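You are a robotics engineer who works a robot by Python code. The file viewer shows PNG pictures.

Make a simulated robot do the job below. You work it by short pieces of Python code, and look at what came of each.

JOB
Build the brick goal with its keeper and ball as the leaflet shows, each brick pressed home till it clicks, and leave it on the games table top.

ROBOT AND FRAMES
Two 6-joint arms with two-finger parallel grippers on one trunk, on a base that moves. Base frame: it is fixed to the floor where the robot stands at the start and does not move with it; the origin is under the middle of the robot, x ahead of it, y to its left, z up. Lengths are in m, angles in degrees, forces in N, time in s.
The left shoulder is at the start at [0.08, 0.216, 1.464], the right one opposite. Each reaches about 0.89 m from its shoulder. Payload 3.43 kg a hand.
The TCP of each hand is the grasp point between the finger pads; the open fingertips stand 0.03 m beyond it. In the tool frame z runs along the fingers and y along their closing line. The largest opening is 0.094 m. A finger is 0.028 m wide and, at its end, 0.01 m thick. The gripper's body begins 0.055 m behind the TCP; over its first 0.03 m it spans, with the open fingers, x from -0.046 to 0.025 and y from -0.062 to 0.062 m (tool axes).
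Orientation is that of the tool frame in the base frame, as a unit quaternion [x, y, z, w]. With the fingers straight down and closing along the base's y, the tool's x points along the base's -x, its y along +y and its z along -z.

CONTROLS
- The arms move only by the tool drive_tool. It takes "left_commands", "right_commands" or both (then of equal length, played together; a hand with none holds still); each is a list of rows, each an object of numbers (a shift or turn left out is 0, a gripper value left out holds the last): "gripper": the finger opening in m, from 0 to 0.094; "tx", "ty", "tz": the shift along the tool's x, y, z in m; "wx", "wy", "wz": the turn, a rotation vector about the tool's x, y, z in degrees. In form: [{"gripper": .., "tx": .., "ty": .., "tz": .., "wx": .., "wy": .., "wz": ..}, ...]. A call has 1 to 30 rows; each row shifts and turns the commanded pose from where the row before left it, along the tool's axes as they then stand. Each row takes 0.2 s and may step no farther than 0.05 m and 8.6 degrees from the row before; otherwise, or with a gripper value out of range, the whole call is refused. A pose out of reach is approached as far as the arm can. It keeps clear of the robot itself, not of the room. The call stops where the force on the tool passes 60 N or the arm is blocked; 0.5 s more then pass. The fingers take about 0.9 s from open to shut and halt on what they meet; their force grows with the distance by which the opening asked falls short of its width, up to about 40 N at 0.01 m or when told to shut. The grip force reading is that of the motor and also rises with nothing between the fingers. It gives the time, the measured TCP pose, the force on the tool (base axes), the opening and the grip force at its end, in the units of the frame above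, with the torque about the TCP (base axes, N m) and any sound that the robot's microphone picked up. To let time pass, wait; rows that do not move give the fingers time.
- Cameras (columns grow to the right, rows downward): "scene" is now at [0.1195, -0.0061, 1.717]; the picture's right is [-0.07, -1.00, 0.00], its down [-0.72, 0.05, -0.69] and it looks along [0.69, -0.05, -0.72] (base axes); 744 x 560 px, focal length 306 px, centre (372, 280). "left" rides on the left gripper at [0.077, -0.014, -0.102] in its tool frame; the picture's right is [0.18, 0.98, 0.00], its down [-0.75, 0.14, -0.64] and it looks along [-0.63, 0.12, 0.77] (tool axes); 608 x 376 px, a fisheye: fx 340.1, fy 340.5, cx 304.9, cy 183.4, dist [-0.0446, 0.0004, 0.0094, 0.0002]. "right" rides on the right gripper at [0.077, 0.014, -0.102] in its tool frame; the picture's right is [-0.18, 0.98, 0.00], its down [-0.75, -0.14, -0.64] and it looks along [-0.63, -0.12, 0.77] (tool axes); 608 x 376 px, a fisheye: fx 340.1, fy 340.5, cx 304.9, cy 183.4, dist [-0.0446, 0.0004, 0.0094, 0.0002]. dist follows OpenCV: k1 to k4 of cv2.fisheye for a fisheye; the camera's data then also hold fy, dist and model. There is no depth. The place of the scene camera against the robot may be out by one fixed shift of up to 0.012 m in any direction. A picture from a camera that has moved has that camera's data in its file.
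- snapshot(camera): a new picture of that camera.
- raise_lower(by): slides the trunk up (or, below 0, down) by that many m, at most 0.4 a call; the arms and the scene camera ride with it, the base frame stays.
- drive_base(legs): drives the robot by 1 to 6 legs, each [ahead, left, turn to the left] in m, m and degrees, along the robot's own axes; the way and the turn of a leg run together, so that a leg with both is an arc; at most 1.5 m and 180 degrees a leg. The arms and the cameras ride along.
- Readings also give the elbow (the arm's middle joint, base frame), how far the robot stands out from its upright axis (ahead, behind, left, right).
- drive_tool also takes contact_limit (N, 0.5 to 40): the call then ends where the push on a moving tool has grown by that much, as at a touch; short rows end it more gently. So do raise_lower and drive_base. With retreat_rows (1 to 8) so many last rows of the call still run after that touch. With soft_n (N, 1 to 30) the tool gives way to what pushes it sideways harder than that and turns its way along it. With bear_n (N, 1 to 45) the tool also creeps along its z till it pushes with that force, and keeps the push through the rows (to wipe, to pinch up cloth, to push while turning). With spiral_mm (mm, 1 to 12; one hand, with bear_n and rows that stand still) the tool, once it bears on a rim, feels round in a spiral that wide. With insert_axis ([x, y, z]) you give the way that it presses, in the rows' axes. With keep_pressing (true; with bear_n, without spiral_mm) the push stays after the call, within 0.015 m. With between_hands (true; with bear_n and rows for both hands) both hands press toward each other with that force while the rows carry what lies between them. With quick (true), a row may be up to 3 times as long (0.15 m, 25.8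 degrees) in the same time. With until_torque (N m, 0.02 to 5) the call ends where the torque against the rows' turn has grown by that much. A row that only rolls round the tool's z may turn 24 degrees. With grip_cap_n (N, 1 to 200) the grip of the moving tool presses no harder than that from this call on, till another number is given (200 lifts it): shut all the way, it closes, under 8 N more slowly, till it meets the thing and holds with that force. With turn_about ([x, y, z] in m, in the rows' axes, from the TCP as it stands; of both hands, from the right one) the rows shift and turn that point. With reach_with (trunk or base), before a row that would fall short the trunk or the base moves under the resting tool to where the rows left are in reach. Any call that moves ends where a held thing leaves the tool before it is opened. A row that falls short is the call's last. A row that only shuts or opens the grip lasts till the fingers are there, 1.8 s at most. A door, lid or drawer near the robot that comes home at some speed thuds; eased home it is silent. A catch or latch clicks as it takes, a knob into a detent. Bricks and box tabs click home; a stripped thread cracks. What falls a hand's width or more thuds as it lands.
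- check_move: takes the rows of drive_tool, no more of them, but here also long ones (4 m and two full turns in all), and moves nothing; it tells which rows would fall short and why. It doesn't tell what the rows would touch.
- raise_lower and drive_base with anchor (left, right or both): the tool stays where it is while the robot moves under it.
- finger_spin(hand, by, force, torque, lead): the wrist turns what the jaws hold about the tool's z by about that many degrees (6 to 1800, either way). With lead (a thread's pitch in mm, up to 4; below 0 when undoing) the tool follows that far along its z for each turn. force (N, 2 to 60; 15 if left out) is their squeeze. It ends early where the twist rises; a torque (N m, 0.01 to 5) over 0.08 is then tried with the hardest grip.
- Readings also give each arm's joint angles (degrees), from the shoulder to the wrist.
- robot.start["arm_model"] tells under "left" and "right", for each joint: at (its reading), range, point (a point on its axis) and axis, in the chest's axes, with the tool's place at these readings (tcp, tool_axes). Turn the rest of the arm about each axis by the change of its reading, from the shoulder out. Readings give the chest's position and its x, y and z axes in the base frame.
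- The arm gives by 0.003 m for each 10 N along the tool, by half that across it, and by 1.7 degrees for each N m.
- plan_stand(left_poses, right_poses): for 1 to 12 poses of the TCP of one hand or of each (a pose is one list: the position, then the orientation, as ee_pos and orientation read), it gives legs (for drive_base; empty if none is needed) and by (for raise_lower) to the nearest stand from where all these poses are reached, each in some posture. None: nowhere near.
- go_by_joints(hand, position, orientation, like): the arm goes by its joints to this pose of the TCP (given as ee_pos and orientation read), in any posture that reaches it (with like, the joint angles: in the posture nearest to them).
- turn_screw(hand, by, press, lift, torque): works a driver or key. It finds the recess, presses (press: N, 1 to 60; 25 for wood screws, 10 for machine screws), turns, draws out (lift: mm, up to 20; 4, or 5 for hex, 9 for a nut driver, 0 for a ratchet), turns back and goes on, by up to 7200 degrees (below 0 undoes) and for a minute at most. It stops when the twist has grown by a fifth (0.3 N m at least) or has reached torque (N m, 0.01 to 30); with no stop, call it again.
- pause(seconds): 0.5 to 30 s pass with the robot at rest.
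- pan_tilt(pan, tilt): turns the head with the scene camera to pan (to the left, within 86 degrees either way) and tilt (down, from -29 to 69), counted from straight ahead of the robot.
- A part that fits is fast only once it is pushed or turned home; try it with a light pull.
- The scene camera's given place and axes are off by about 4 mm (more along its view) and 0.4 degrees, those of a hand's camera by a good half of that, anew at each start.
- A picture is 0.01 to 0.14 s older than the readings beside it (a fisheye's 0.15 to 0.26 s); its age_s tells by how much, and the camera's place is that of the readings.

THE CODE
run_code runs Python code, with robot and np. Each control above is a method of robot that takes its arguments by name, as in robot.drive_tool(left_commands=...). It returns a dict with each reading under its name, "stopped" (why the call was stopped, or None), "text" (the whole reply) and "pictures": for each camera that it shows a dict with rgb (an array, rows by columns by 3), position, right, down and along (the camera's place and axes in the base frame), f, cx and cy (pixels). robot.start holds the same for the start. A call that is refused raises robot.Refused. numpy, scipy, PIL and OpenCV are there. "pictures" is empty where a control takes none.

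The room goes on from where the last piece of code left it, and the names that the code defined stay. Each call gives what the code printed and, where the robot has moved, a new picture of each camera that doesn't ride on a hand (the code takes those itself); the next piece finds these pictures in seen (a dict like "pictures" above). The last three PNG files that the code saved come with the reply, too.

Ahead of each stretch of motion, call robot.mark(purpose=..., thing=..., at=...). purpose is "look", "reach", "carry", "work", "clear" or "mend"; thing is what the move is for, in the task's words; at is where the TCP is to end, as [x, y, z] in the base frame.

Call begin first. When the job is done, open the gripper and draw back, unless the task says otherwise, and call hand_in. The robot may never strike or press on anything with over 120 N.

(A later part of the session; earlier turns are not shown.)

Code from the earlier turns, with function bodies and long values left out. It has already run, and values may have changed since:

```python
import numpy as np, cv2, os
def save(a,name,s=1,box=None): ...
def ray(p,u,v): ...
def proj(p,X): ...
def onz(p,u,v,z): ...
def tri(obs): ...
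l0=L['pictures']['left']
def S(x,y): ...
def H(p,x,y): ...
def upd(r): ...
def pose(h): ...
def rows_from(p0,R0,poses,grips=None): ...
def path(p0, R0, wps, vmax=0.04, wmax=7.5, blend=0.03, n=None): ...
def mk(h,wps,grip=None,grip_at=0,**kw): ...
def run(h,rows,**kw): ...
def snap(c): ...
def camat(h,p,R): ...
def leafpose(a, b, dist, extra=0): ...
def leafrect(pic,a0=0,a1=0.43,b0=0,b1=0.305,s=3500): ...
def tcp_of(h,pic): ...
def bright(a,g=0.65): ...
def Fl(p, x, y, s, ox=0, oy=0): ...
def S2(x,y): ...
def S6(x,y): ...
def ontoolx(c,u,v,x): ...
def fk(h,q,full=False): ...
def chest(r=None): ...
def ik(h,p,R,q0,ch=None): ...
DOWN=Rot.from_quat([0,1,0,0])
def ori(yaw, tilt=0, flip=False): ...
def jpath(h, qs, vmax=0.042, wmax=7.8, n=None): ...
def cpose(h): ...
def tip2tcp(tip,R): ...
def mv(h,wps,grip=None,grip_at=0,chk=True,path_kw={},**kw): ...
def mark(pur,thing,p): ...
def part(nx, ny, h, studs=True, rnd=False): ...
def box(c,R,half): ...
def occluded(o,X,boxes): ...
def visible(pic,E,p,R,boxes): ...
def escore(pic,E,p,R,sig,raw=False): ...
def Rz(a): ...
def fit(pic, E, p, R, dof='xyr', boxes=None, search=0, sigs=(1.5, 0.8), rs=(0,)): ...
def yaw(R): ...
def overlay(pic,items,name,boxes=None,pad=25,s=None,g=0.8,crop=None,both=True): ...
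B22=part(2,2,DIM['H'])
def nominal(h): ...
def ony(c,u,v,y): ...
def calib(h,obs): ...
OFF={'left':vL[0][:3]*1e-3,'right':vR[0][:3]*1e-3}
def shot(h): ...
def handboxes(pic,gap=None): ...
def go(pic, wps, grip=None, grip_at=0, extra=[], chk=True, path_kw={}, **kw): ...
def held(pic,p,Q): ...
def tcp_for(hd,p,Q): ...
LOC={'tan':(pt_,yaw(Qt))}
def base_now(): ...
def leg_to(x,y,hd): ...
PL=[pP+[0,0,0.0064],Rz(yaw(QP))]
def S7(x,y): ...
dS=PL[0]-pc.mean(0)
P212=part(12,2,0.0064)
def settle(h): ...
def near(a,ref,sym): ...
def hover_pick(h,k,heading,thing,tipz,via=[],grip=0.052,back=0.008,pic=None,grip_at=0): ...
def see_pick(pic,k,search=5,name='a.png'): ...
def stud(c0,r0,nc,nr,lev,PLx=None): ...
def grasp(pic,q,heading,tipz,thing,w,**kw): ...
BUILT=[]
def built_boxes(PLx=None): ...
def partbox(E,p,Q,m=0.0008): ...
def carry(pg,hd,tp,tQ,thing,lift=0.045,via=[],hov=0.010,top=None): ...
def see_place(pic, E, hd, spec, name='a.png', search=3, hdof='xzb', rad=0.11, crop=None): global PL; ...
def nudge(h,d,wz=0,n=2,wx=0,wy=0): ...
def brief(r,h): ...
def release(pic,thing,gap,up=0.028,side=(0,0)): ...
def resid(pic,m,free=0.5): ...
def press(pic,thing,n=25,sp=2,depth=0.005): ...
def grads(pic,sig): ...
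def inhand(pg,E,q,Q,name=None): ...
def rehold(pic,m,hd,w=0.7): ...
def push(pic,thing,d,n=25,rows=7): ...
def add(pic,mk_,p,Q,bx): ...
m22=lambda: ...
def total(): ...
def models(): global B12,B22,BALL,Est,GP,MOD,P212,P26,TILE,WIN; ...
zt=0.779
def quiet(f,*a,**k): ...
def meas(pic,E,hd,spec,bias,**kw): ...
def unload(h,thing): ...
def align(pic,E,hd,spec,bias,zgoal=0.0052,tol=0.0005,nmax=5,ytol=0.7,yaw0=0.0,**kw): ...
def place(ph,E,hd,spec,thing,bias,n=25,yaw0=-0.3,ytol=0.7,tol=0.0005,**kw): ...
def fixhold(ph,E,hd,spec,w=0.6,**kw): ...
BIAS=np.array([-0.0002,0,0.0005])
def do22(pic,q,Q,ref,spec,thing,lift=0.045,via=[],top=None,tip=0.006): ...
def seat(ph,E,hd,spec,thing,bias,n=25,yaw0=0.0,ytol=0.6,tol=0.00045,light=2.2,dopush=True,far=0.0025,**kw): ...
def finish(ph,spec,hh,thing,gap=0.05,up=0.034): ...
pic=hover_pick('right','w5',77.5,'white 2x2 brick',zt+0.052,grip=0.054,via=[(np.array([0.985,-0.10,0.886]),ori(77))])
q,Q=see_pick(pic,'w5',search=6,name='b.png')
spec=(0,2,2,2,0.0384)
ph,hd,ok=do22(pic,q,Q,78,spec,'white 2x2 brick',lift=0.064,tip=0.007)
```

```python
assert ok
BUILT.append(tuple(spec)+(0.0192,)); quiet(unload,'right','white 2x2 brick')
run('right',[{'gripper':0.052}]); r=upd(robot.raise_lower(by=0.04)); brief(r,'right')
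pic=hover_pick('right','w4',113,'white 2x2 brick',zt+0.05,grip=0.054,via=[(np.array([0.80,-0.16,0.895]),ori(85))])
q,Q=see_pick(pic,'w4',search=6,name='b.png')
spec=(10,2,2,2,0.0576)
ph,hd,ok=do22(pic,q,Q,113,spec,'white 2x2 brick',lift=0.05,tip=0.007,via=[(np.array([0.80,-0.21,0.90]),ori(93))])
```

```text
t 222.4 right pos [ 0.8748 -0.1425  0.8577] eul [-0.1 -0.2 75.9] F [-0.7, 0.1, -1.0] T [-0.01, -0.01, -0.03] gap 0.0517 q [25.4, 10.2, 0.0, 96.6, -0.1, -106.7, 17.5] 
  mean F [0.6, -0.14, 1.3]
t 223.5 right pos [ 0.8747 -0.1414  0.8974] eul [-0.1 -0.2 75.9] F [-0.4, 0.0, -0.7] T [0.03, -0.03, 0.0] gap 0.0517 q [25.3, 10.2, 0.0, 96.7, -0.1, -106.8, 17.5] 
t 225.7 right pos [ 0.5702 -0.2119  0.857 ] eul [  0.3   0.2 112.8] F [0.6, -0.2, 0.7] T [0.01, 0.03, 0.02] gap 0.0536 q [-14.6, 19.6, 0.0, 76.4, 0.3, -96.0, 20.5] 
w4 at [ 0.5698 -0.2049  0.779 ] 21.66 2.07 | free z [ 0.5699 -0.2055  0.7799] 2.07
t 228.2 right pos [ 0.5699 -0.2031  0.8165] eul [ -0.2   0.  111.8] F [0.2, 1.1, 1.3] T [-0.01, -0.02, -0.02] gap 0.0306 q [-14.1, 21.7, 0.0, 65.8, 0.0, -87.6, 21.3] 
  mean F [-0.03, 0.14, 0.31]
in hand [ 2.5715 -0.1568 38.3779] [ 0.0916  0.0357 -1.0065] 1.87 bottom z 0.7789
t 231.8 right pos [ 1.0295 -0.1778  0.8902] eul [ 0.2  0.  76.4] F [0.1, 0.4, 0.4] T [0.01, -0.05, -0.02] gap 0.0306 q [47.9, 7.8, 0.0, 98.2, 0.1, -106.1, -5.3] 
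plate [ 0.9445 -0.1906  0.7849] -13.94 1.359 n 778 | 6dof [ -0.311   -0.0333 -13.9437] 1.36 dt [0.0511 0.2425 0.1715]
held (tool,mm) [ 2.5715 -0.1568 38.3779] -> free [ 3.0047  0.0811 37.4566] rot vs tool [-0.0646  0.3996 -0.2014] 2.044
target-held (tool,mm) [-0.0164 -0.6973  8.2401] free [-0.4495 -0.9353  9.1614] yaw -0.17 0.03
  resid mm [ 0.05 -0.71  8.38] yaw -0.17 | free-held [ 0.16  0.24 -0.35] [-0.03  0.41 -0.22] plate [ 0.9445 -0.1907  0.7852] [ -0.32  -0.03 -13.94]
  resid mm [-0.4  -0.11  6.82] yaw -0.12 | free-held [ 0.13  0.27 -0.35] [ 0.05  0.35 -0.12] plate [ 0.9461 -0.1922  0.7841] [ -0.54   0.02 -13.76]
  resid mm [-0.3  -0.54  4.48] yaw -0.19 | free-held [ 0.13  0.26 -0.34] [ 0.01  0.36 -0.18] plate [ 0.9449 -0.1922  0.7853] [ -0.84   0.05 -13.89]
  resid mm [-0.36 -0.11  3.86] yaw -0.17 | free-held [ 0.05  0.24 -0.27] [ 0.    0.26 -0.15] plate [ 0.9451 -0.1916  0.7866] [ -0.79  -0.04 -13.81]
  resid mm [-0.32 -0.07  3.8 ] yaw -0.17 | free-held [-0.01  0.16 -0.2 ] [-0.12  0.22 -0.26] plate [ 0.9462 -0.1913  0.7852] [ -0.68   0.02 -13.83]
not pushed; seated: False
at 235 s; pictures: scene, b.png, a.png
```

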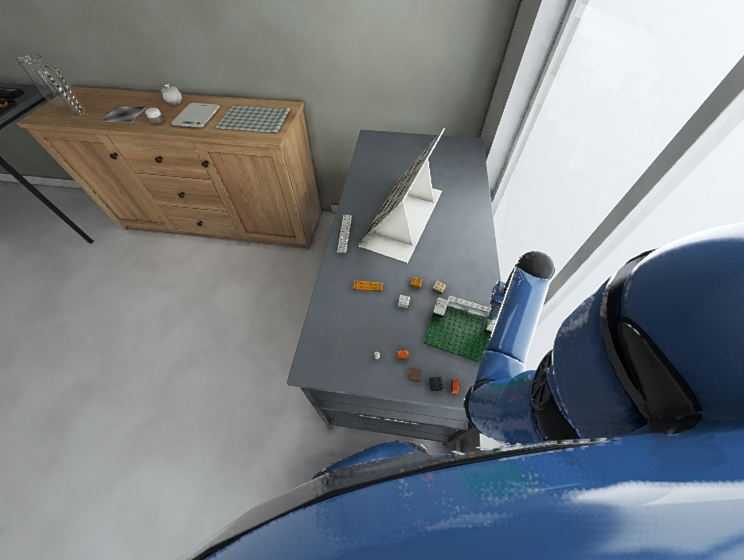

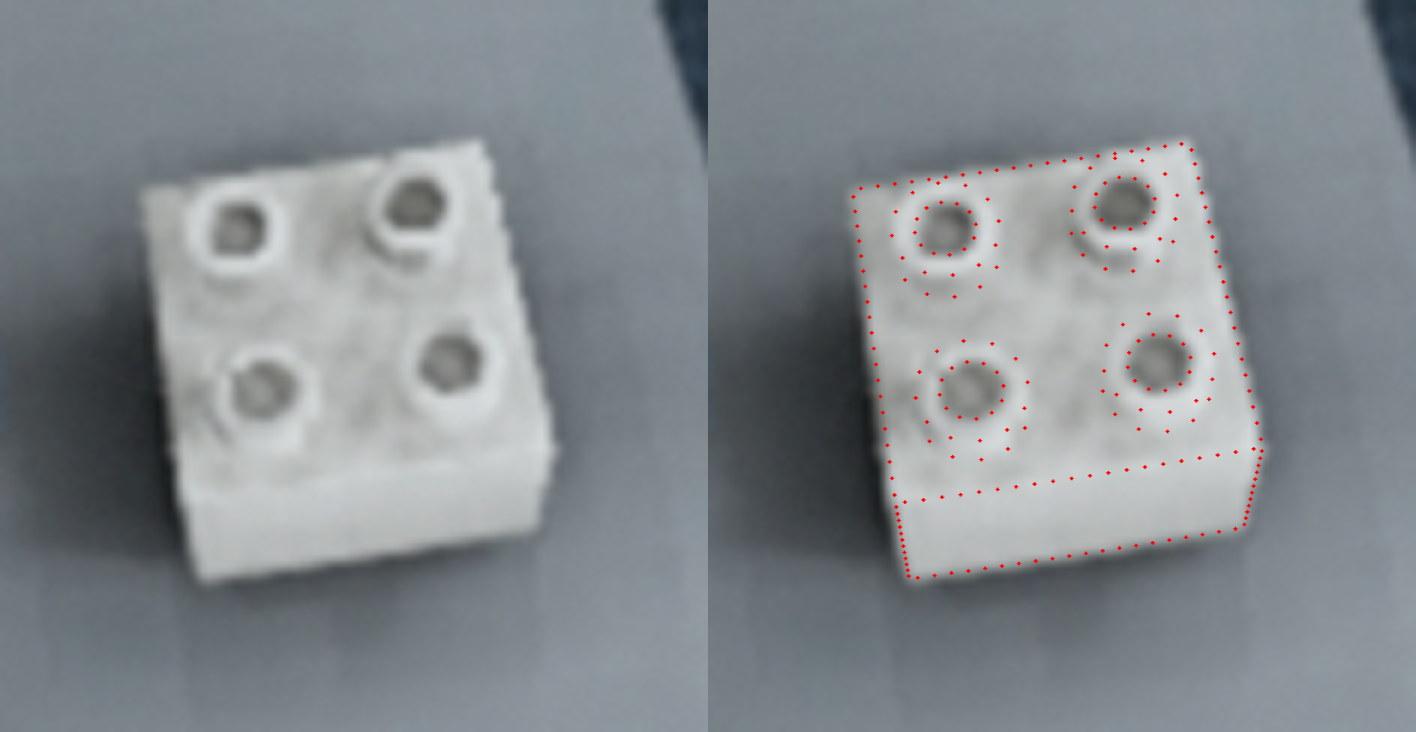

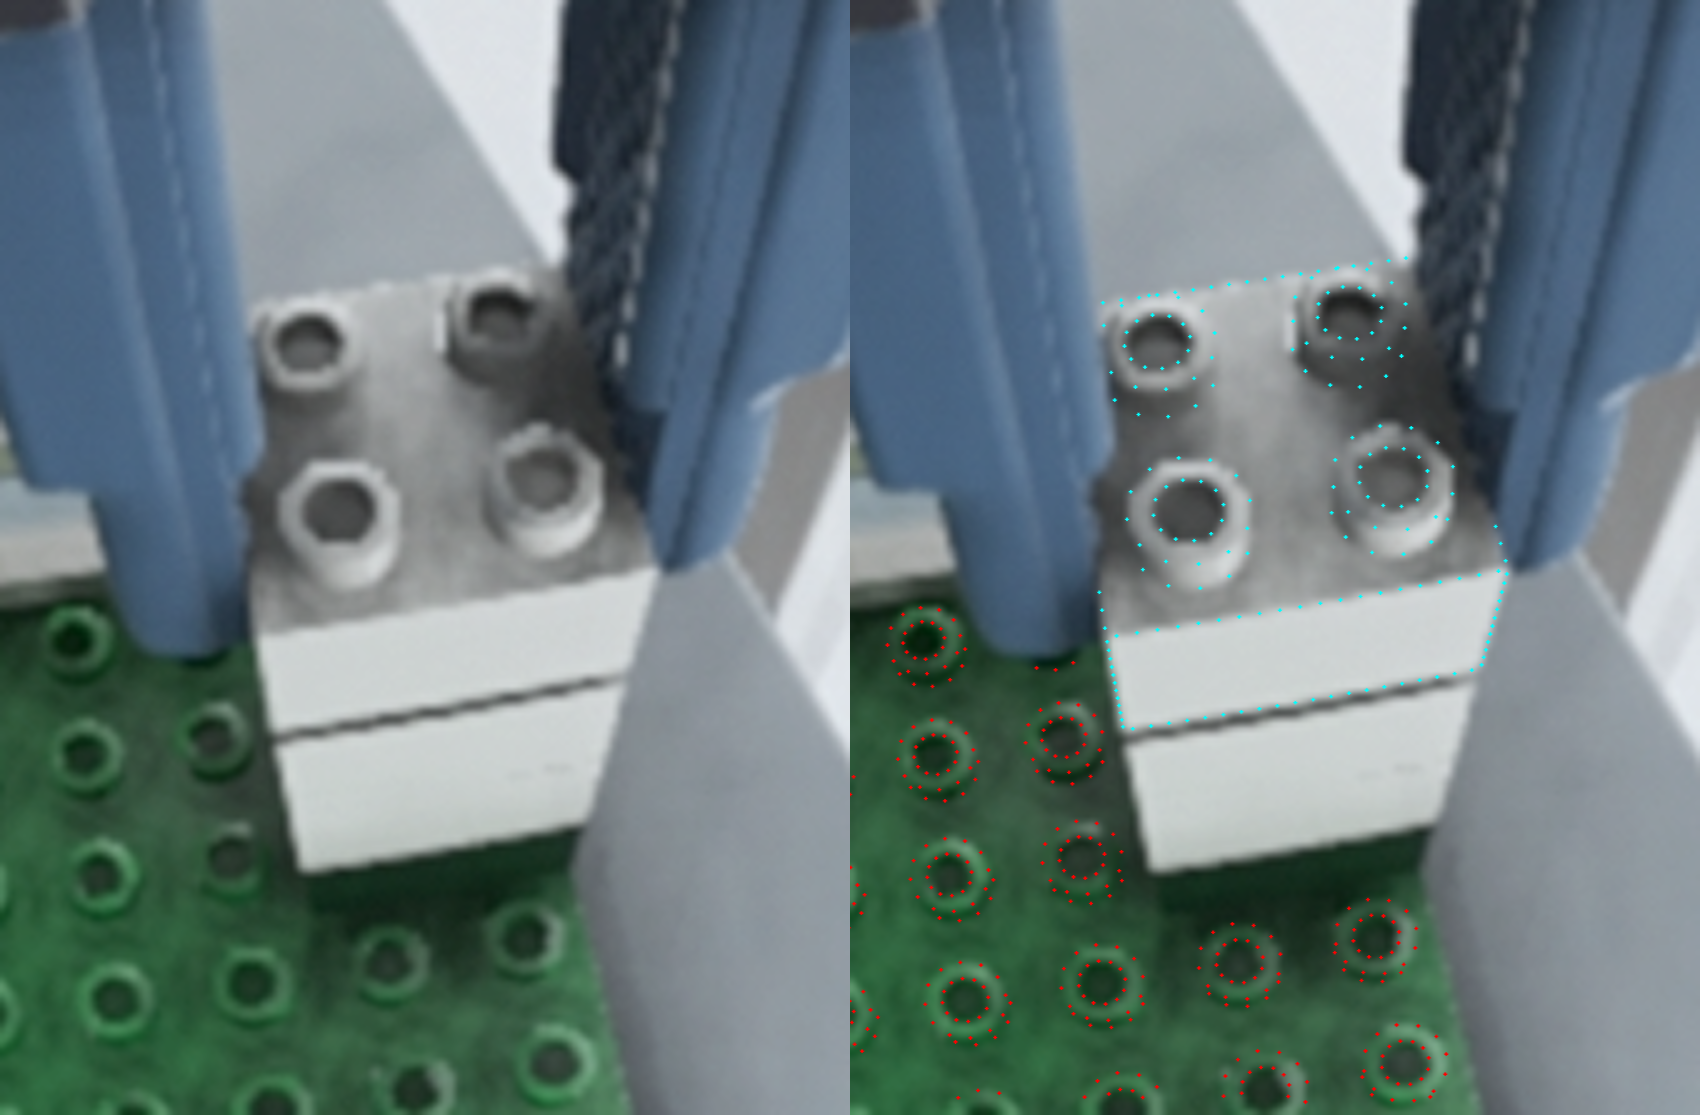

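```python
def seat(ph,E,hd,spec,thing,bias,n=25,yaw0=0.0,ytol=0.6,tol=0.00045,light=2.2,dopush=True,far=0.0025,**kw):
    h=ph['hand']
    m,d,dy=meas(ph,E,hd,spec,bias,**kw); dy-=yaw0
    for i in range(3):
        if np.hypot(d[0],d[1])<far and d[2]<0.0088 and abs(dy)<ytol: break
        ph=quiet(nudge,h,[d[0],d[1],d[2]-0.006],wz=-dy if abs(dy)>ytol*0.5 else 0,n=3 if i==0 else 2)
        m,d,dy=meas(ph,E,hd,spec,bias,**kw); dy-=yaw0
    mark('work',thing,ph['tcp']+ph['R'].apply(d))
    ok=False
    for i in range(5):
        L0=np.hypot(d[0],d[1])
        if i: d[0]+=0.48*np.clip(d[2]-0.0040,-0.0006,0.0006)
        L=np.hypot(d[0],d[1])
        if i and ((L<tol and d[2]<0.005) or (L0<0.00065 and d[2]<0.004)): ok=True; break
        if i==4: break
        v=d[:2]*(1+(0.0002/max(L,1e-6) if i else 0)); tz=max(0,d[2]-0.0055)
        quiet(run,h,[dict(tx=float(v[0]/2),ty=float(v[1]/2),tz=float(tz/2))]*2+[{}],bear_n=light); ph=settle(h)
        m,d,dy=meas(ph,E,hd,spec,bias,**kw)
    if not ok or not dopush: print('not pushed; seated:',ok); return ph,False
    return home(ph,E,hd,spec,bias,n,**kw)
def home(ph,E,hd,spec,bias,n=25,rows=6,**kw):
    h=ph['hand']; r=run(h,[{}]*rows,bear_n=n); ph=settle(h)
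    m,d,dy=meas(ph,E,hd,spec,bias,**kw)
    ok='click' in str(r.get('heard','')); print('CLICK' if ok else 'NO CLICK')
    return ph,ok
ph,ok=home(ph,B22,hd,spec,BIAS)
assert ok
finish(ph,spec,0.0192,'white 2x2 brick',up=0.03)
pic=hover_pick('right','w2',84,'white 2x2 brick',zt+0.05,grip=0.054,via=[(np.array([0.80,-0.14,0.905]),ori(82))])
q,Q=see_pick(pic,'w2',search=6,name='b.png')
spec=(0,2,2,2,0.0576)
ph,hd,ok=do22(pic,q,Q,84,spec,'white 2x2 brick',lift=0.085,tip=0.007)
```

```text
t 236.6 right pos [ 1.032  -0.1774  0.8806] eul [-0.1 -0.1 76.2] F [1.0, -1.0, 26.4] T [-0.25, 0.0, -0.02] gap 0.0306 q [48.1, 8.0, 0.0, 96.2, 0.0, -104.3, -5.5] 
  + heard click
  mean F [-0.21, -1.47, 17.76]
  resid mm [-0.3  -0.28  0.66] yaw -0.12 | free-held [-0.62 -0.11  0.38] [-0.58 -0.47 -0.61] plate [ 0.9479 -0.1914  0.7851] [ -0.45   0.12 -13.84]
CLICK
t 239.0 right pos [ 1.0321 -0.1792  0.9103] eul [ 0.   0.  76.2] F [-0.2, 0.5, 0.3] T [0.01, 0.0, 0.01] gap 0.0502 q [48.1, 8.2, 0.0, 101.5, 0.0, -109.8, -5.6] 
t 241.4 right pos [ 0.7645 -0.1243  0.8588] eul [-0.   0.2 84.2] F [-0.1, -0.2, -0.2] T [0.01, 0.0, -0.01] gap 0.0542 q [11.7, 15.8, 0.0, 81.9, 0.1, -98.0, 22.9] 
w2 at [ 0.7668 -0.116   0.779 ] -6.82 2.25 | free z [ 0.7666 -0.1166  0.7804] 2.26
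t 243.5 right pos [ 0.7654 -0.1145  0.8159] eul [ 0.1 -0.2 82.9] F [0.1, -1.0, 0.0] T [-0.03, -0.05, 0.02] gap 0.0303 q [12.1, 17.5, 0.0, 71.6, 0.0, -89.0, 23.8] 
  mean F [-0.3, 0.02, 0.0]
in hand [ 3.096   0.0135 36.1823] [-0.099   0.2747  0.0803] 2.0 bottom z 0.7794
t 245.3 right pos [ 0.8773 -0.1402  0.8893] eul [-0.2  0.1 76.4] F [0.0, -1.0, 0.4] T [0.03, 0.0, 0.0] gap 0.0302 q [25.7, 10.4, 0.0, 95.1, -0.2, -105.6, 16.9] 
plate [ 0.9474 -0.1915  0.7844] -13.86 1.791 n 940 | 6dof [ -0.1718   0.0527 -13.8868] 1.791 dt [0.06   0.1487 0.1057]
held (tool,mm) [ 3.096   0.0135 36.1823] -> free [ 3.614   0.3162 35.4721] rot vs tool [0.5127 0.7357 0.6101] 2.102
target-held (tool,mm) [-1.8471  0.6241 12.1431] free [-2.3651  0.3214 12.8533] yaw -0.05 -0.66
  resid mm [-1.88  0.81 12.13] yaw -0.05 | free-held [ 0.21  0.46 -0.28] [0.49 0.73 0.59] plate [ 0.9473 -0.1915  0.7845] [ -0.18   0.03 -13.89]
  resid mm [ 1.24 -0.14  5.08] yaw -0.12 | free-held [ 0.22  0.41 -0.12] [0.47 0.88 0.42] plate [ 0.9462 -0.1911  0.7849] [ -0.27   0.21 -13.81]
  resid mm [ 1.36 -0.17  4.54] yaw -0.13 | free-held [ 0.16  0.4  -0.07] [0.48 0.8  0.44] plate [ 0.9467 -0.1924  0.7865] [ -0.34   0.11 -13.83]
  resid mm [-0.37 -0.42  3.83] yaw -0.1 | free-held [ 0.1   0.36 -0.07] [0.4  0.7  0.31] plate [ 0.946  -0.1931  0.7848] [ -0.39   0.24 -13.8 ]
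t 249.2 right pos [ 0.8773 -0.1406  0.8794] eul [-0.2 -0.3 76.2] F [2.0, -2.2, 24.6] T [-0.15, 0.01, 0.05] gap 0.0302 q [25.7, 10.4, 0.0, 92.7, -0.2, -103.0, 16.9] 
  + heard click
  mean F [1.0, -1.25, 17.07]
  resid mm [-0.14 -0.47  0.39] yaw -0.04 | free-held [-0.62 -0.11  0.87] [-0.41  0.13 -0.43] plate [ 0.9478 -0.1934  0.7841] [ -0.44   0.11 -13.74]
CLICK
at 249 s; pictures: scene, b.png, a.png
```

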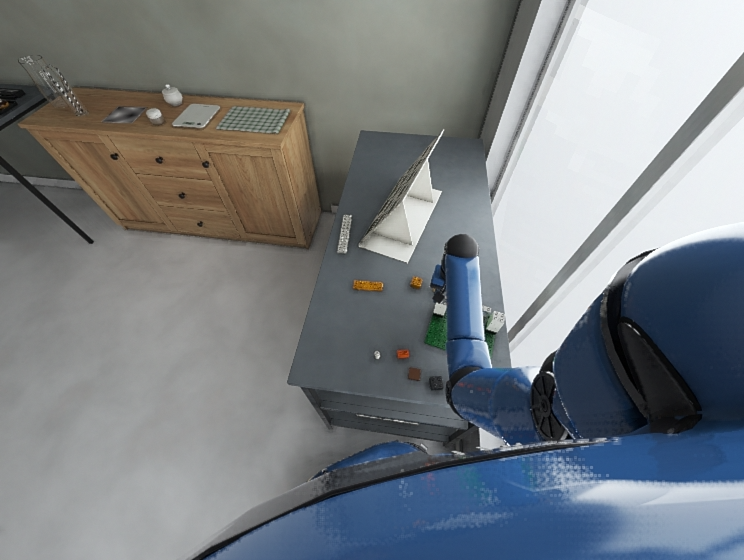

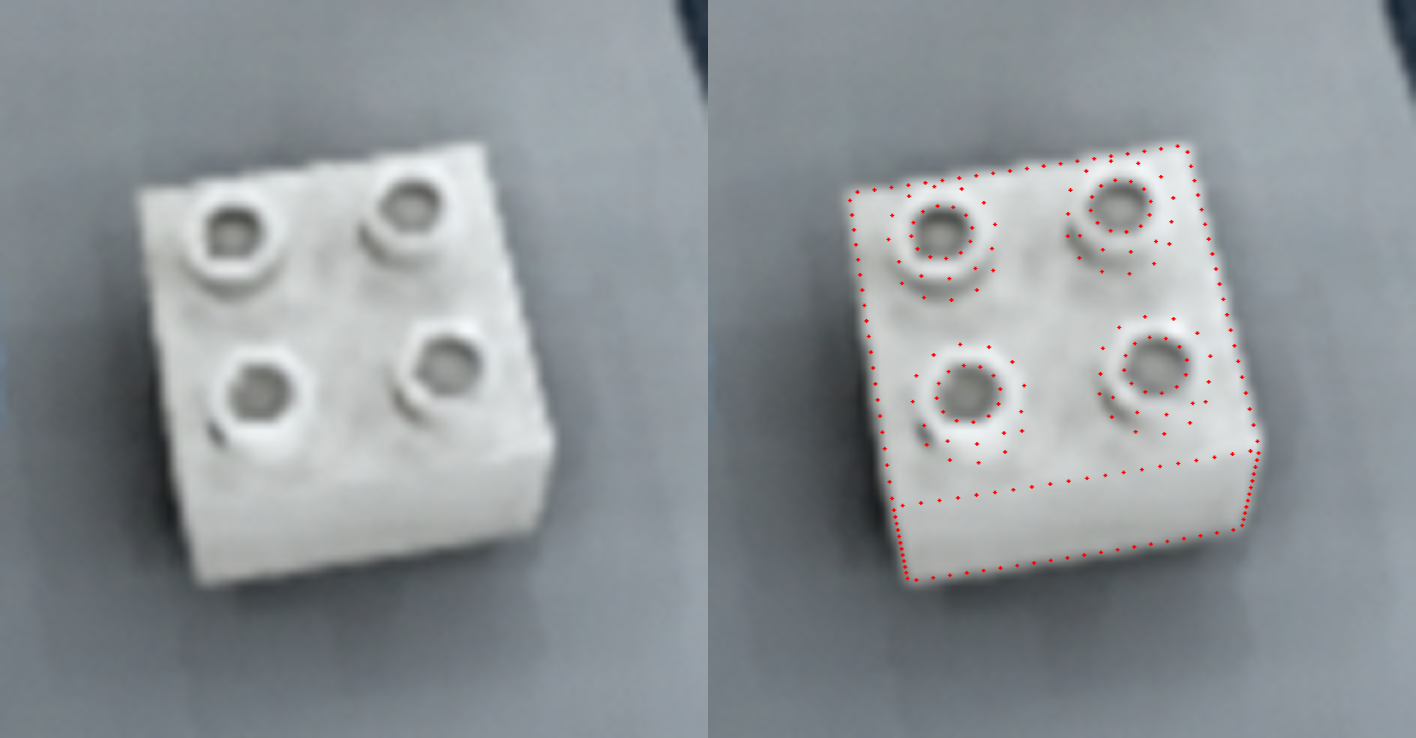

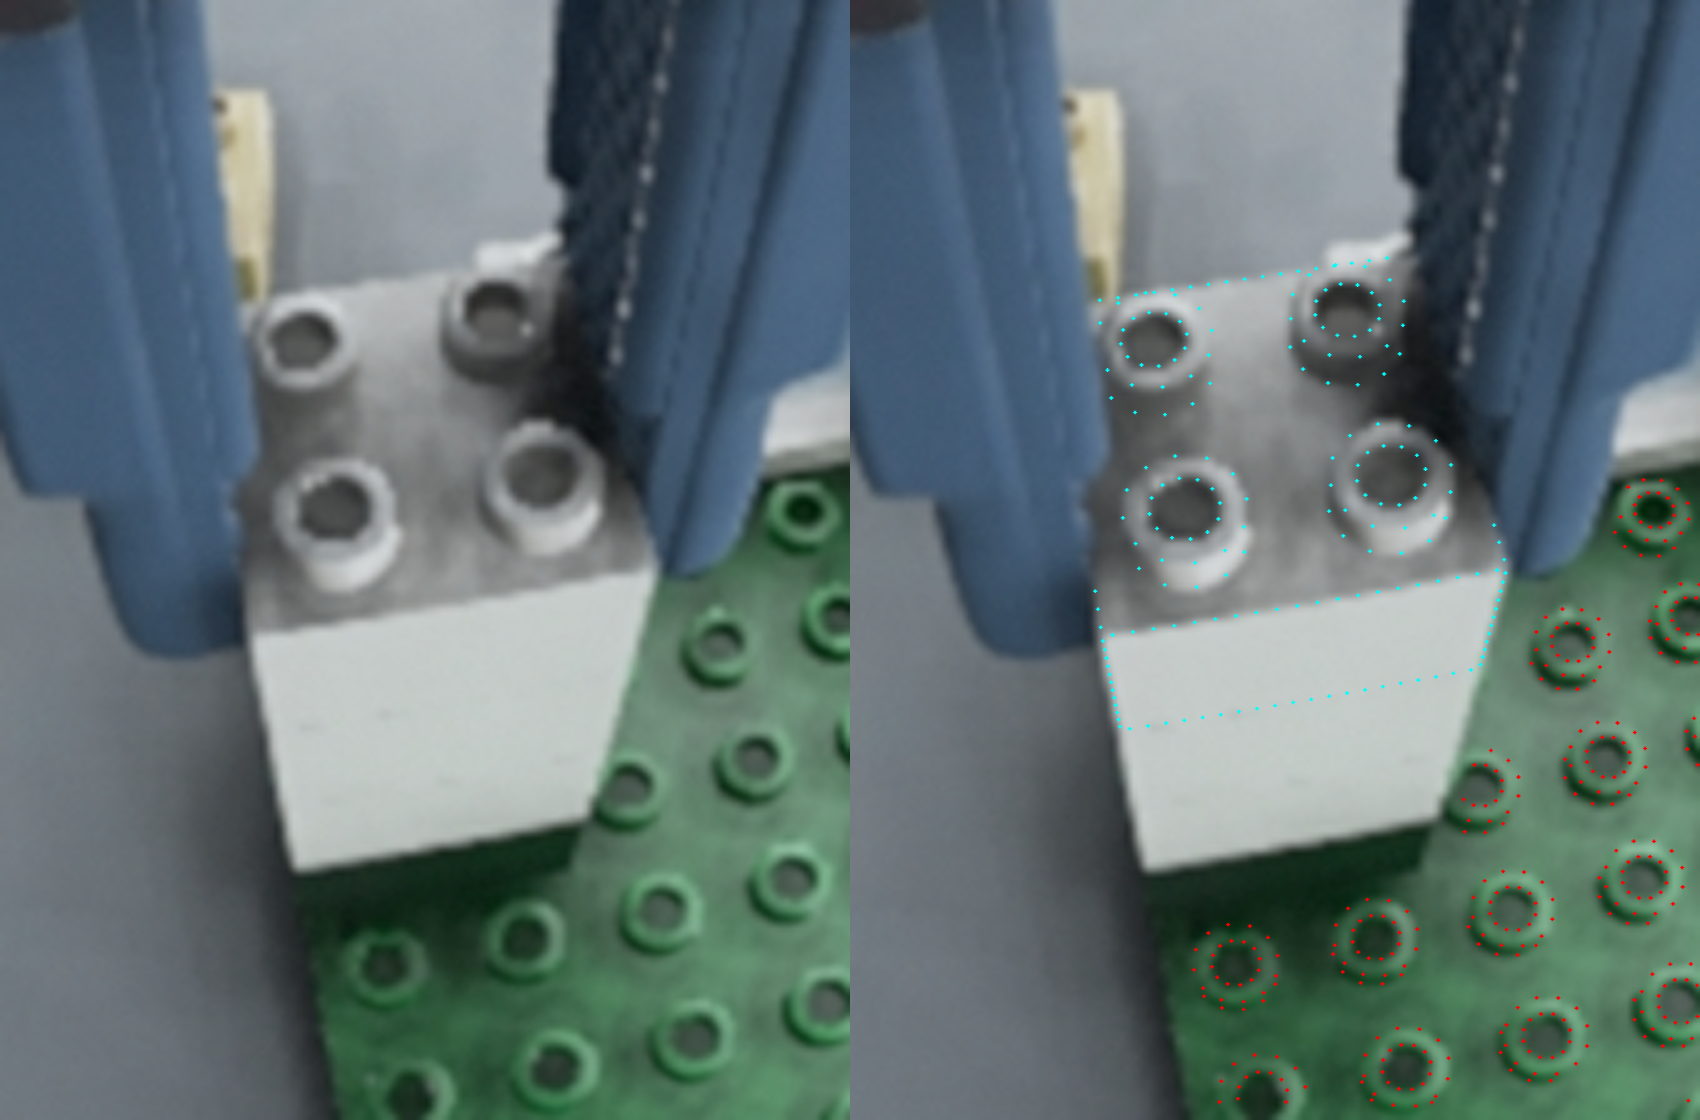

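```python
assert ok
finish(ph,spec,0.0192,'white 2x2 brick',up=0.032)
c,C=chest(); pk=c+C.apply([0.235,-0.225,-0.49]); print(pk)
mark('clear','white 2x2 brick',pk)
r=mv('right',[(pk,ori(90))])
s3=snap('scene'); s3c=dict(s3); s3c['position']=np.array(s3['position'])+dS
q,Q,s=fit(s3c,P212[P212[:,12]<3],[0.5256,0.156,zt],Rz(93.5),'xyr',search=8,rs=(-2,0,2),sigs=(0.7,)); print('bar',q,yaw(Q),s)
LOC['bar']=(np.array([0.5256,0.156,zt]),93.5)
save(bright(s3['rgb'],0.85),'sc.png',6,(320,200,530,400))
mark('reach','white 2x12 plate',[0.526,0.15,0.86])
b=base_now(); lg=leg_to(0.54,-0.778,b[2]); print(lg)
r=upd(robot.drive_base(legs=[lg,[0,0,float(15-b[2])]])); print(r['stopped'],base_now(),r['left_ee_pos'],r['right_ee_pos'])
```

```text
t 251.4 right pos [ 0.8765 -0.1413  0.9098] eul [-0.2 -0.1 76.4] F [-0.1, 0.2, 0.1] T [0.01, -0.01, 0.01] gap 0.0502 q [25.6, 10.9, 0.0, 98.1, -0.2, -108.9, 16.9] 
[ 0.8328 -0.4174  0.9046]
t 253.6 right pos [ 0.8319 -0.4144  0.908 ] eul [ 0.1  0.2 90. ] F [0.6, 0.4, -0.3] T [-0.04, -0.02, 0.0] gap 0.0502 q [3.8, -31.5, 0.0, 136.3, 0.2, -105.0, 25.2] 
bar [0.5213 0.1608 0.779 ] 93.08932824113666 2.5926635813262537
[0.05806956552001351, 0.20640579100479922, 0.0]
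None [ 0.5457 -0.779  16.5   ] [0.4711, -0.1696, 0.991] [0.8353, -0.9279, 0.9073]
at 260 s; pictures: scene, sc.png
```

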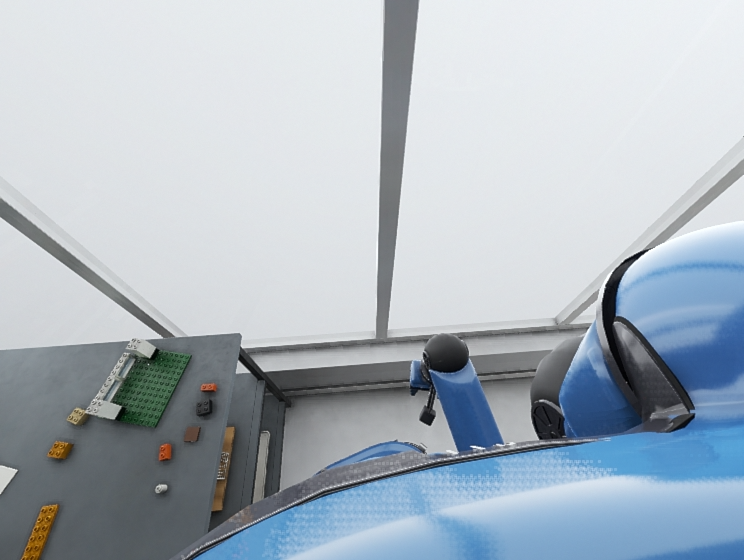

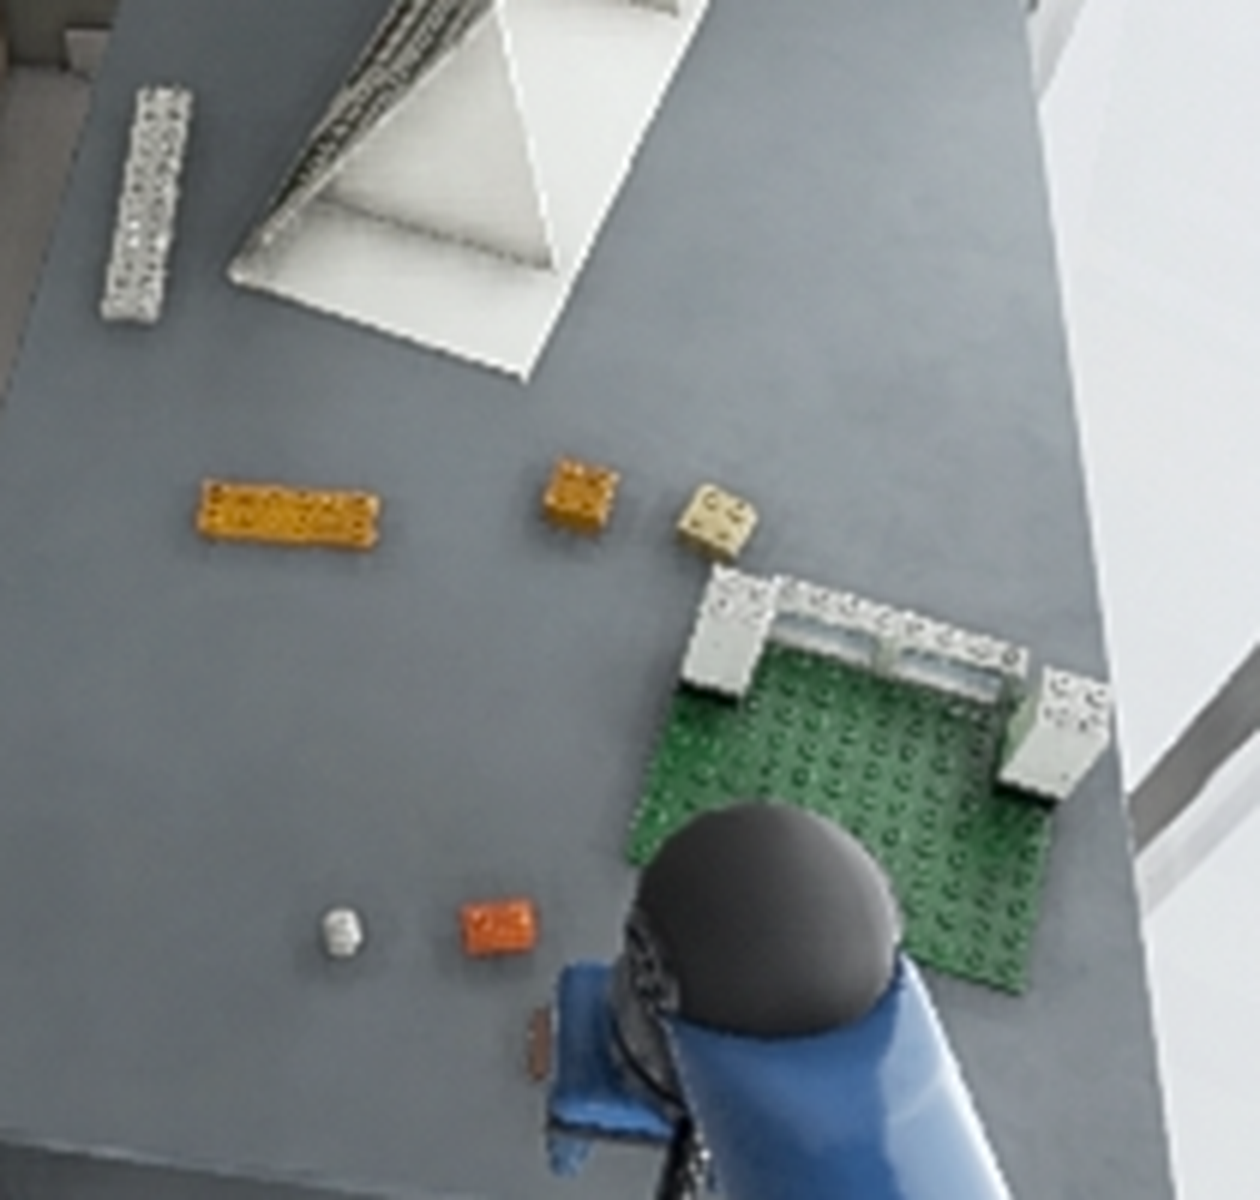

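```python
lg=leg_to(0.54,-0.736,15); r=upd(robot.drive_base(legs=[lg])); print(r['stopped'],base_now())
lb=settle('left'); bx=handboxes(lb)
q,Q,s=fit(lb,P212,LOC['bar'][0],Rz(93.3),'xyr',bx,search=7,rs=(-1,0,1)); print('bar',q,yaw(Q),s); overlay(lb,[(P212,q,Q)],'b.png',bx,pad=15)
LOC['bar']=(q,yaw(Q))
c,C=chest()
for zs in (1.12,1.14,1.16): print(zs,ik('left',[q[0],q[1],zt+0.030],ori(yaw(Q)),[80,70,0,30,0,-90,0],(np.array([c[0],c[1],zs]),C)))
```

```text
None [ 0.5381 -0.7347 15.    ]
bar [0.5174 0.1563 0.779 ] 98.59466829186877 2.0796578318928436
1.12 (array([  78.4831,   64.1117,    0.    ,   36.3745,   -0.017 , -100.3087,    5.0342]), np.float64(3.3559160863103117e-13), array([ 0.5373, -0.1621,  0.9935]))
1.14 (array([ 78.4838,  63.8193,   0.    ,  33.3927,  -0.017 , -97.0346,   5.0348]), np.float64(6.610094137215782e-13), array([ 0.5373, -0.1627,  1.0118]))
1.16 (array([ 78.4844,  64.0807,   0.    ,  29.2661,  -0.017 , -93.1694,   5.0356]), np.float64(4.070041010152013e-13), array([ 0.5373, -0.1622,  1.0334]))
at 261 s; pictures: scene, b.png
```

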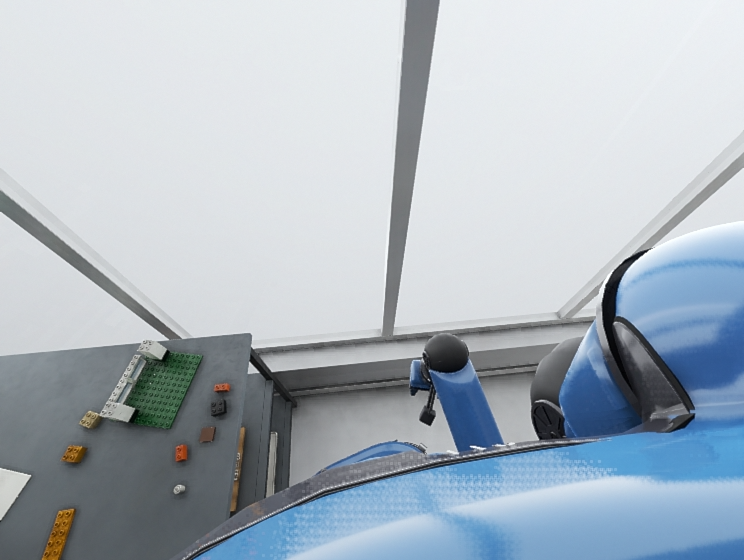

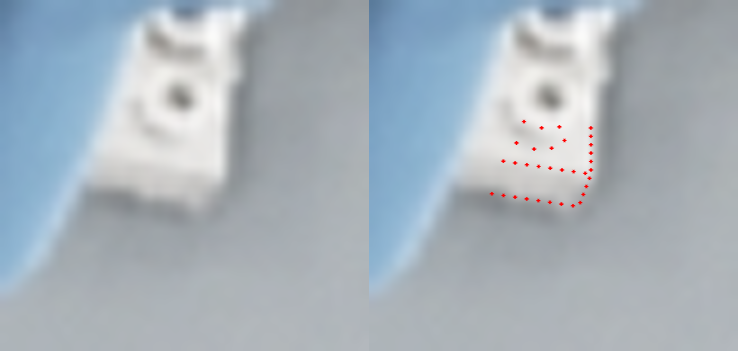

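```python
l0c=dict(l0); l0c['position']=np.array(l0['position'])+DOWN.apply(OFF['left'])
q,Q,s=fit(l0c,P212,[0.5256,0.156,zt],Rz(93.5),'xyr',search=4,rs=(-1,0,1)); q2,Q2,s2_=fit(l0c,P212,q,Q,'xyzr'); print(q,yaw(Q),s,q2,s2_)
LOC['bar']=(q,yaw(Q))
c,C=chest(); dz=c[2]-1.15
R=ori(yaw(Q)); hov=tip2tcp(np.r_[q[:2],zt+0.04]-Q.apply([0.008,0,0]),R)
mark('reach','white 2x12 plate',hov)
r=mv('left',[(hov+[0,0,dz],R)],grip=0.054)
r=upd(robot.raise_lower(by=-float(dz))); brief(r,'left'); print(r['chest position'],r['left_elbow'],r['right_ee_pos'])
pic=settle('left'); bx=handboxes(pic)
q,Q,s=fit(pic,P212,q,Q,'xyzr',bx,search=5,rs=(-1,0,1)); print(q,yaw(Q),s); q6,Q6_,s=fit(pic,P212,q,Q,'xyzrab',bx); print(q6,Q6_.as_euler('xyz',degrees=True),s)
overlay(pic,[(P212,q,Q)],'a.png',bx,pad=20)
```

```text
[0.5263 0.1554 0.779 ] 93.42615261848181 2.242626231490445 [0.5267 0.1557 0.7777] 2.251105639121118
left hand would fall short: row 3, 4, 5 (row 3: joint 5 at its end (1 is at the shoulder); short by 0.012 m and 1.0 degrees; another posture of the arm reaches the last pose; with reach_with the robot looks for a place from which the rows are in reach)
Traceback (most recent call last):
  File "code69", line 8, in <module>
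    r=mv('left',[(hov+[0,0,dz],R)],grip=0.054)
  File "code18", line 7, in mv
    if 'every row' not in t: print(t); raise SystemExit('not in reach')
                                       ^^^^^^^^^^^^^^^^^^^^^^^^^^^^^^^^
SystemExit: not in reach
at 261 s; pictures: scene
```

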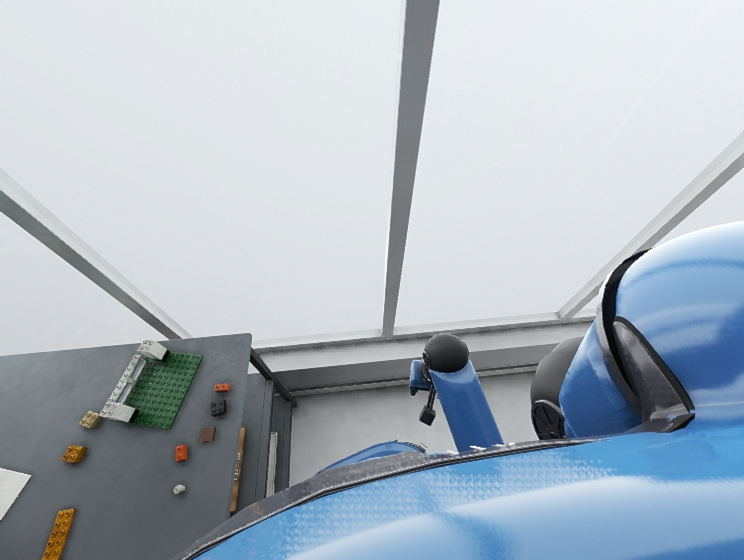

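```python
r=mv('left',[(np.array([0.508,0.06,1.04]),ori(96,11)),(hov+[0,0,dz],R)],grip=0.054)
r=upd(robot.raise_lower(by=-float(dz))); brief(r,'left'); print(r['chest position'],r['left_elbow'],r['right_ee_pos'])
pic=settle('left'); bx=handboxes(pic)
q,Q,s=fit(pic,P212,q,Q,'xyzr',bx,search=5,rs=(-1,0,1)); print(q,yaw(Q),s); q6,Q6_,s=fit(pic,P212,q,Q,'xyzrab',bx); print(q6,Q6_.as_euler('xyz',degrees=True),s)
overlay(pic,[(P212,q,Q)],'a.png',bx,pad=20)
```

```text
t 263.6 left pos [0.5265 0.1451 1.0981] eul [ 0.1 -0.2 93.4] F [-0.4, 0.5, -0.3] T [0.02, 0.02, -0.01] gap 0.0533 q [77.8, 61.6, 0.0, 43.7, 0.0, -105.1, 0.6] 
t 267.1 left pos [0.5281 0.1462 0.855 ] eul [ 0.1 -0.2 93.4] F [-0.1, 0.5, 0.1] T [-0.01, 0.02, 0.0] gap 0.0533 q [77.8, 61.6, 0.0, 43.4, 0.0, -104.8, 0.6] 
[0.5386, -0.736, 1.1537] [0.5438, -0.1725, 1.0133] [0.8264, -0.8929, 0.6624]
[0.5259 0.1564 0.7787] 93.08839632313574 2.382896575623919
[0.526  0.1561 0.7793] [ 0.0785  0.2913 93.1188] 2.3868705060387936
at 267 s; pictures: scene, a.png
```

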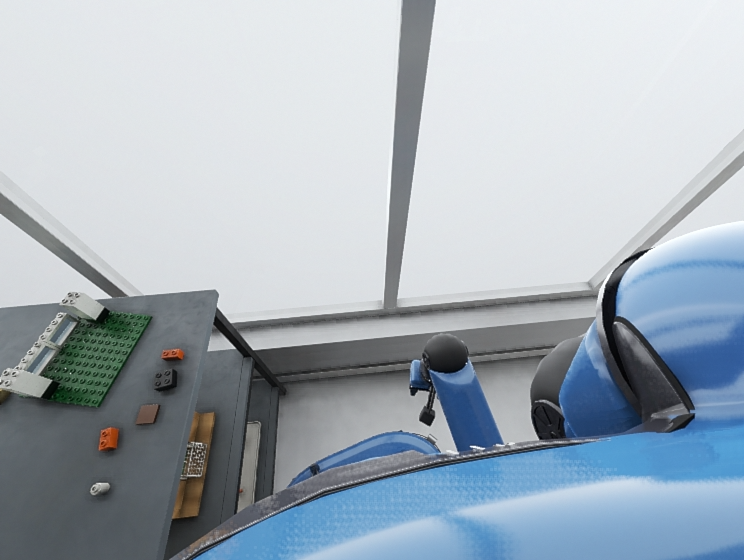

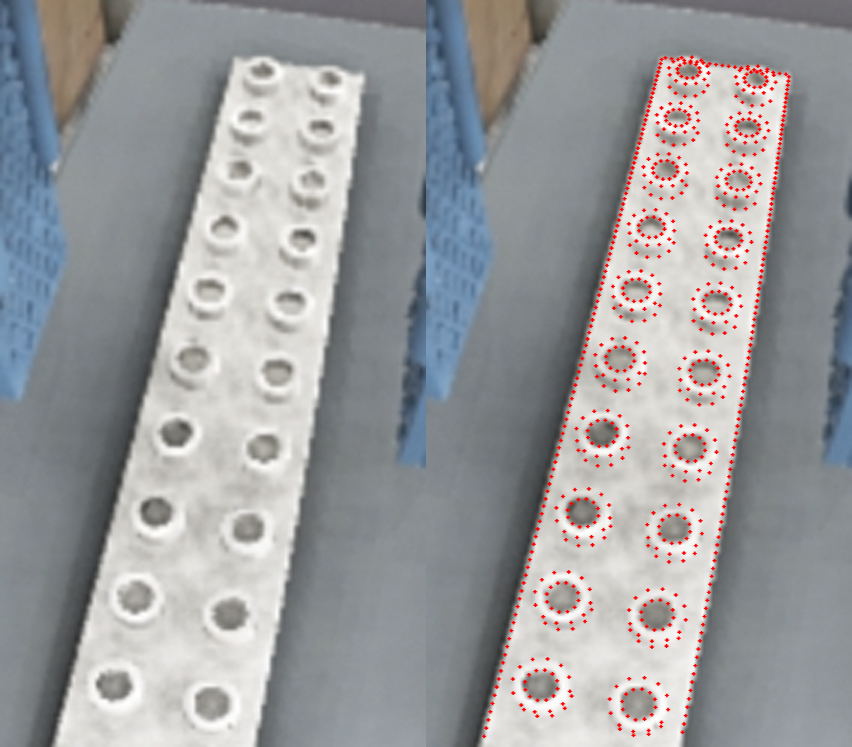

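```python
def grasp_thin(pic,q,heading,thing,w=0.032,off=(0,0)):
    h=pic['hand']; R=ori(heading); g=tip2tcp(np.r_[q[:2],q[2]]+Rz(heading).apply([off[0],off[1],0]),R); mark('reach',thing,g)
    mid=np.r_[g[:2],(g[2]+pic['tcp'][2])/2+0.004]
    go(pic,[(mid,R),(g+[0,0,0.008],R)],path_kw=dict(vmax=0.014,blend=0.01))
    r=run(h,[dict(tz=0.003)]*4+[dict(tz=-0.0006),{'gripper':0.0}],contact_limit=3,retreat_rows=2)
    assert w-0.005<r[h+'_finger_gap']<w+0.001,'grip'
    return settle(h)
pg=grasp_thin(pic,q,yaw(Q),'white 2x12 plate')
bx=handboxes(pg); hq,hQ,s=fit(pg,P212,q,Q,'xyzr',bx,search=4); hq,hQ,s=fit(pg,P212,hq,hQ,'xyzrab',bx); hd=held(pg,hq,hQ)
print(hq,hd[0]*1e3,(DOWN*hd[1]).as_euler('xyz',degrees=True),s)
overlay(pg,[(P212,hq,hQ)],'a.png',bx,pad=30)
```

```text
t 269.2 left pos [0.5237 0.1577 0.8139] eul [ 0.1 -0.2 93.4] F [0.5, -0.1, 0.8] T [0.0, 0.0, 0.01] gap 0.0533 q [77.9, 65.7, 0.0, 27.5, 0.0, -93.0, 0.5] 
t 271.7 left pos [0.5259 0.1566 0.8108] eul [ 0.1 -0.1 93.4] F [0.0, -0.1, -0.7] T [-0.01, -0.01, -0.01] gap 0.0305 q [77.8, 66.1, 0.0, 26.3, 0.0, -92.2, 0.5] 
  + a touch in row 4; it went on from row 5 
[0.5265 0.1569 0.7786] [ 0.3522  0.2458 33.0023] [ 0.0553  0.3169 -0.1865] 2.28624426592585
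at 272 s; pictures: scene, a.png
```

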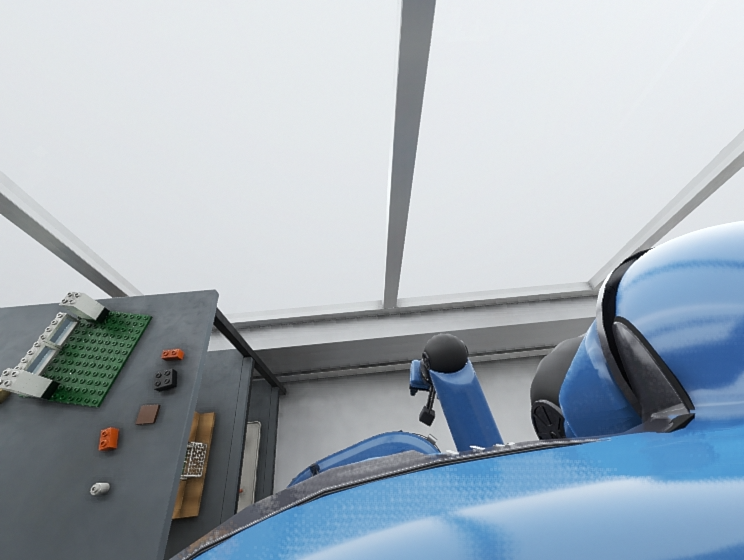

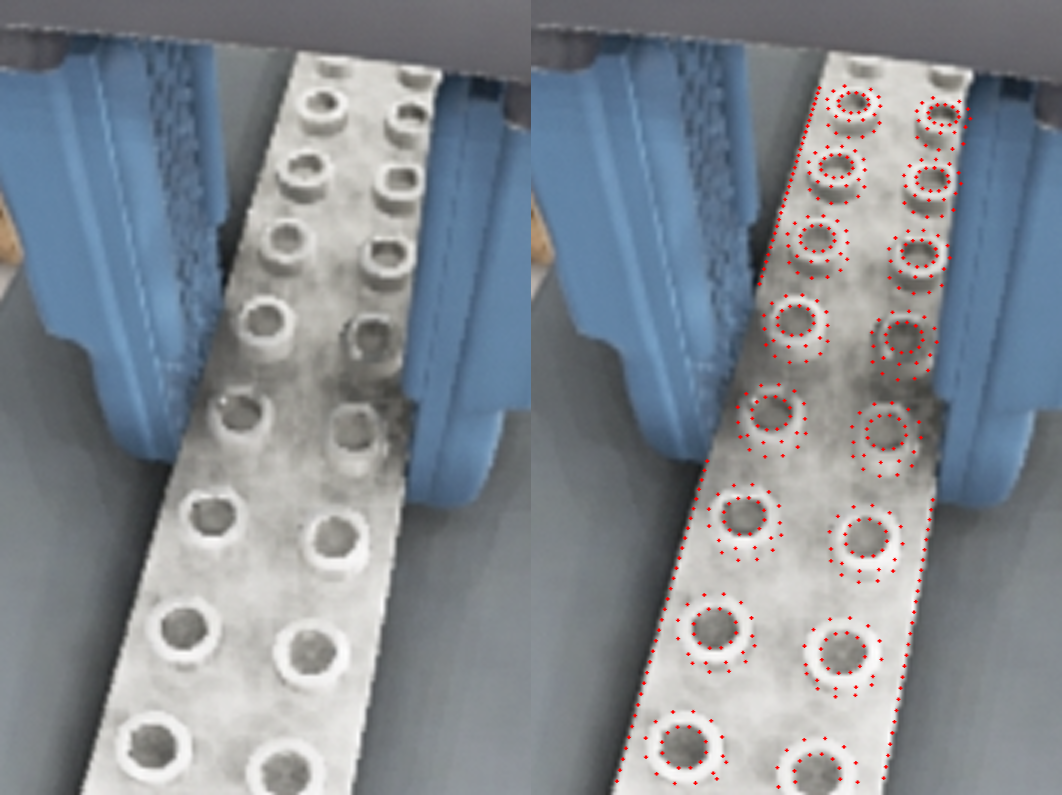

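```python
hd=(hd[0],DOWN.inv())
spec=(0,2,12,2,0.0768)
P,R=tcp_for(hd,stud(*spec),PL[1]); print(P)
mark('carry','white 2x12 plate',P)
r=upd(robot.raise_lower(by=0.24)); brief(r,'left')
pc_=shot('left')
wps=[(np.array([0.555,-0.02,0.952]),ori(70)),(np.array([0.72,-0.125,0.93]),ori(28)),(np.r_[P[:2]-[0.02,-0.003],0.928],R),(P+[0,0,0.014],R)]
go(pc_,wps,path_kw=dict(blend=0.025),extra=[{}])
ph=settle('left')
m=see_place(ph,P212,hd,spec,search=6,crop=[150,0,470,235])
```

```text
[ 0.9558 -0.1626  0.8934]
t 275.1 left pos [0.5255 0.1568 1.0506] eul [ 0.1 -0.2 93.4] F [-0.4, -0.1, 0.3] T [0.02, -0.06, 0.01] gap 0.0305 q [77.9, 65.7, 0.0, 27.2, 0.0, -92.7, 0.5] 
t 279.4 left pos [ 0.9551 -0.1663  0.9063] eul [ -0.2  -0.  -14. ] F [0.2, 0.1, -0.6] T [0.02, -0.02, 0.01] gap 0.0305 q [25.7, 28.4, 0.0, 72.1, 0.1, -100.7, -54.8] 
plate [ 0.9476 -0.1961  0.7853] -13.55 1.875 n 920 | 6dof [ -0.6421   0.2043 -13.6539] 1.879 dt [ 0.58    0.7308 -0.7234]
held (tool,mm) [ 0.3522  0.2458 33.0023] -> free [ 0.2071  0.2928 33.0655] rot vs tool [-0.3398  0.5124 -0.1087] 2.253
target-held (tool,mm) [ 1.6072  2.186  13.0094] free [ 1.7522  2.1389 12.9461] yaw 0.32 0.43
at 279 s; pictures: scene
```

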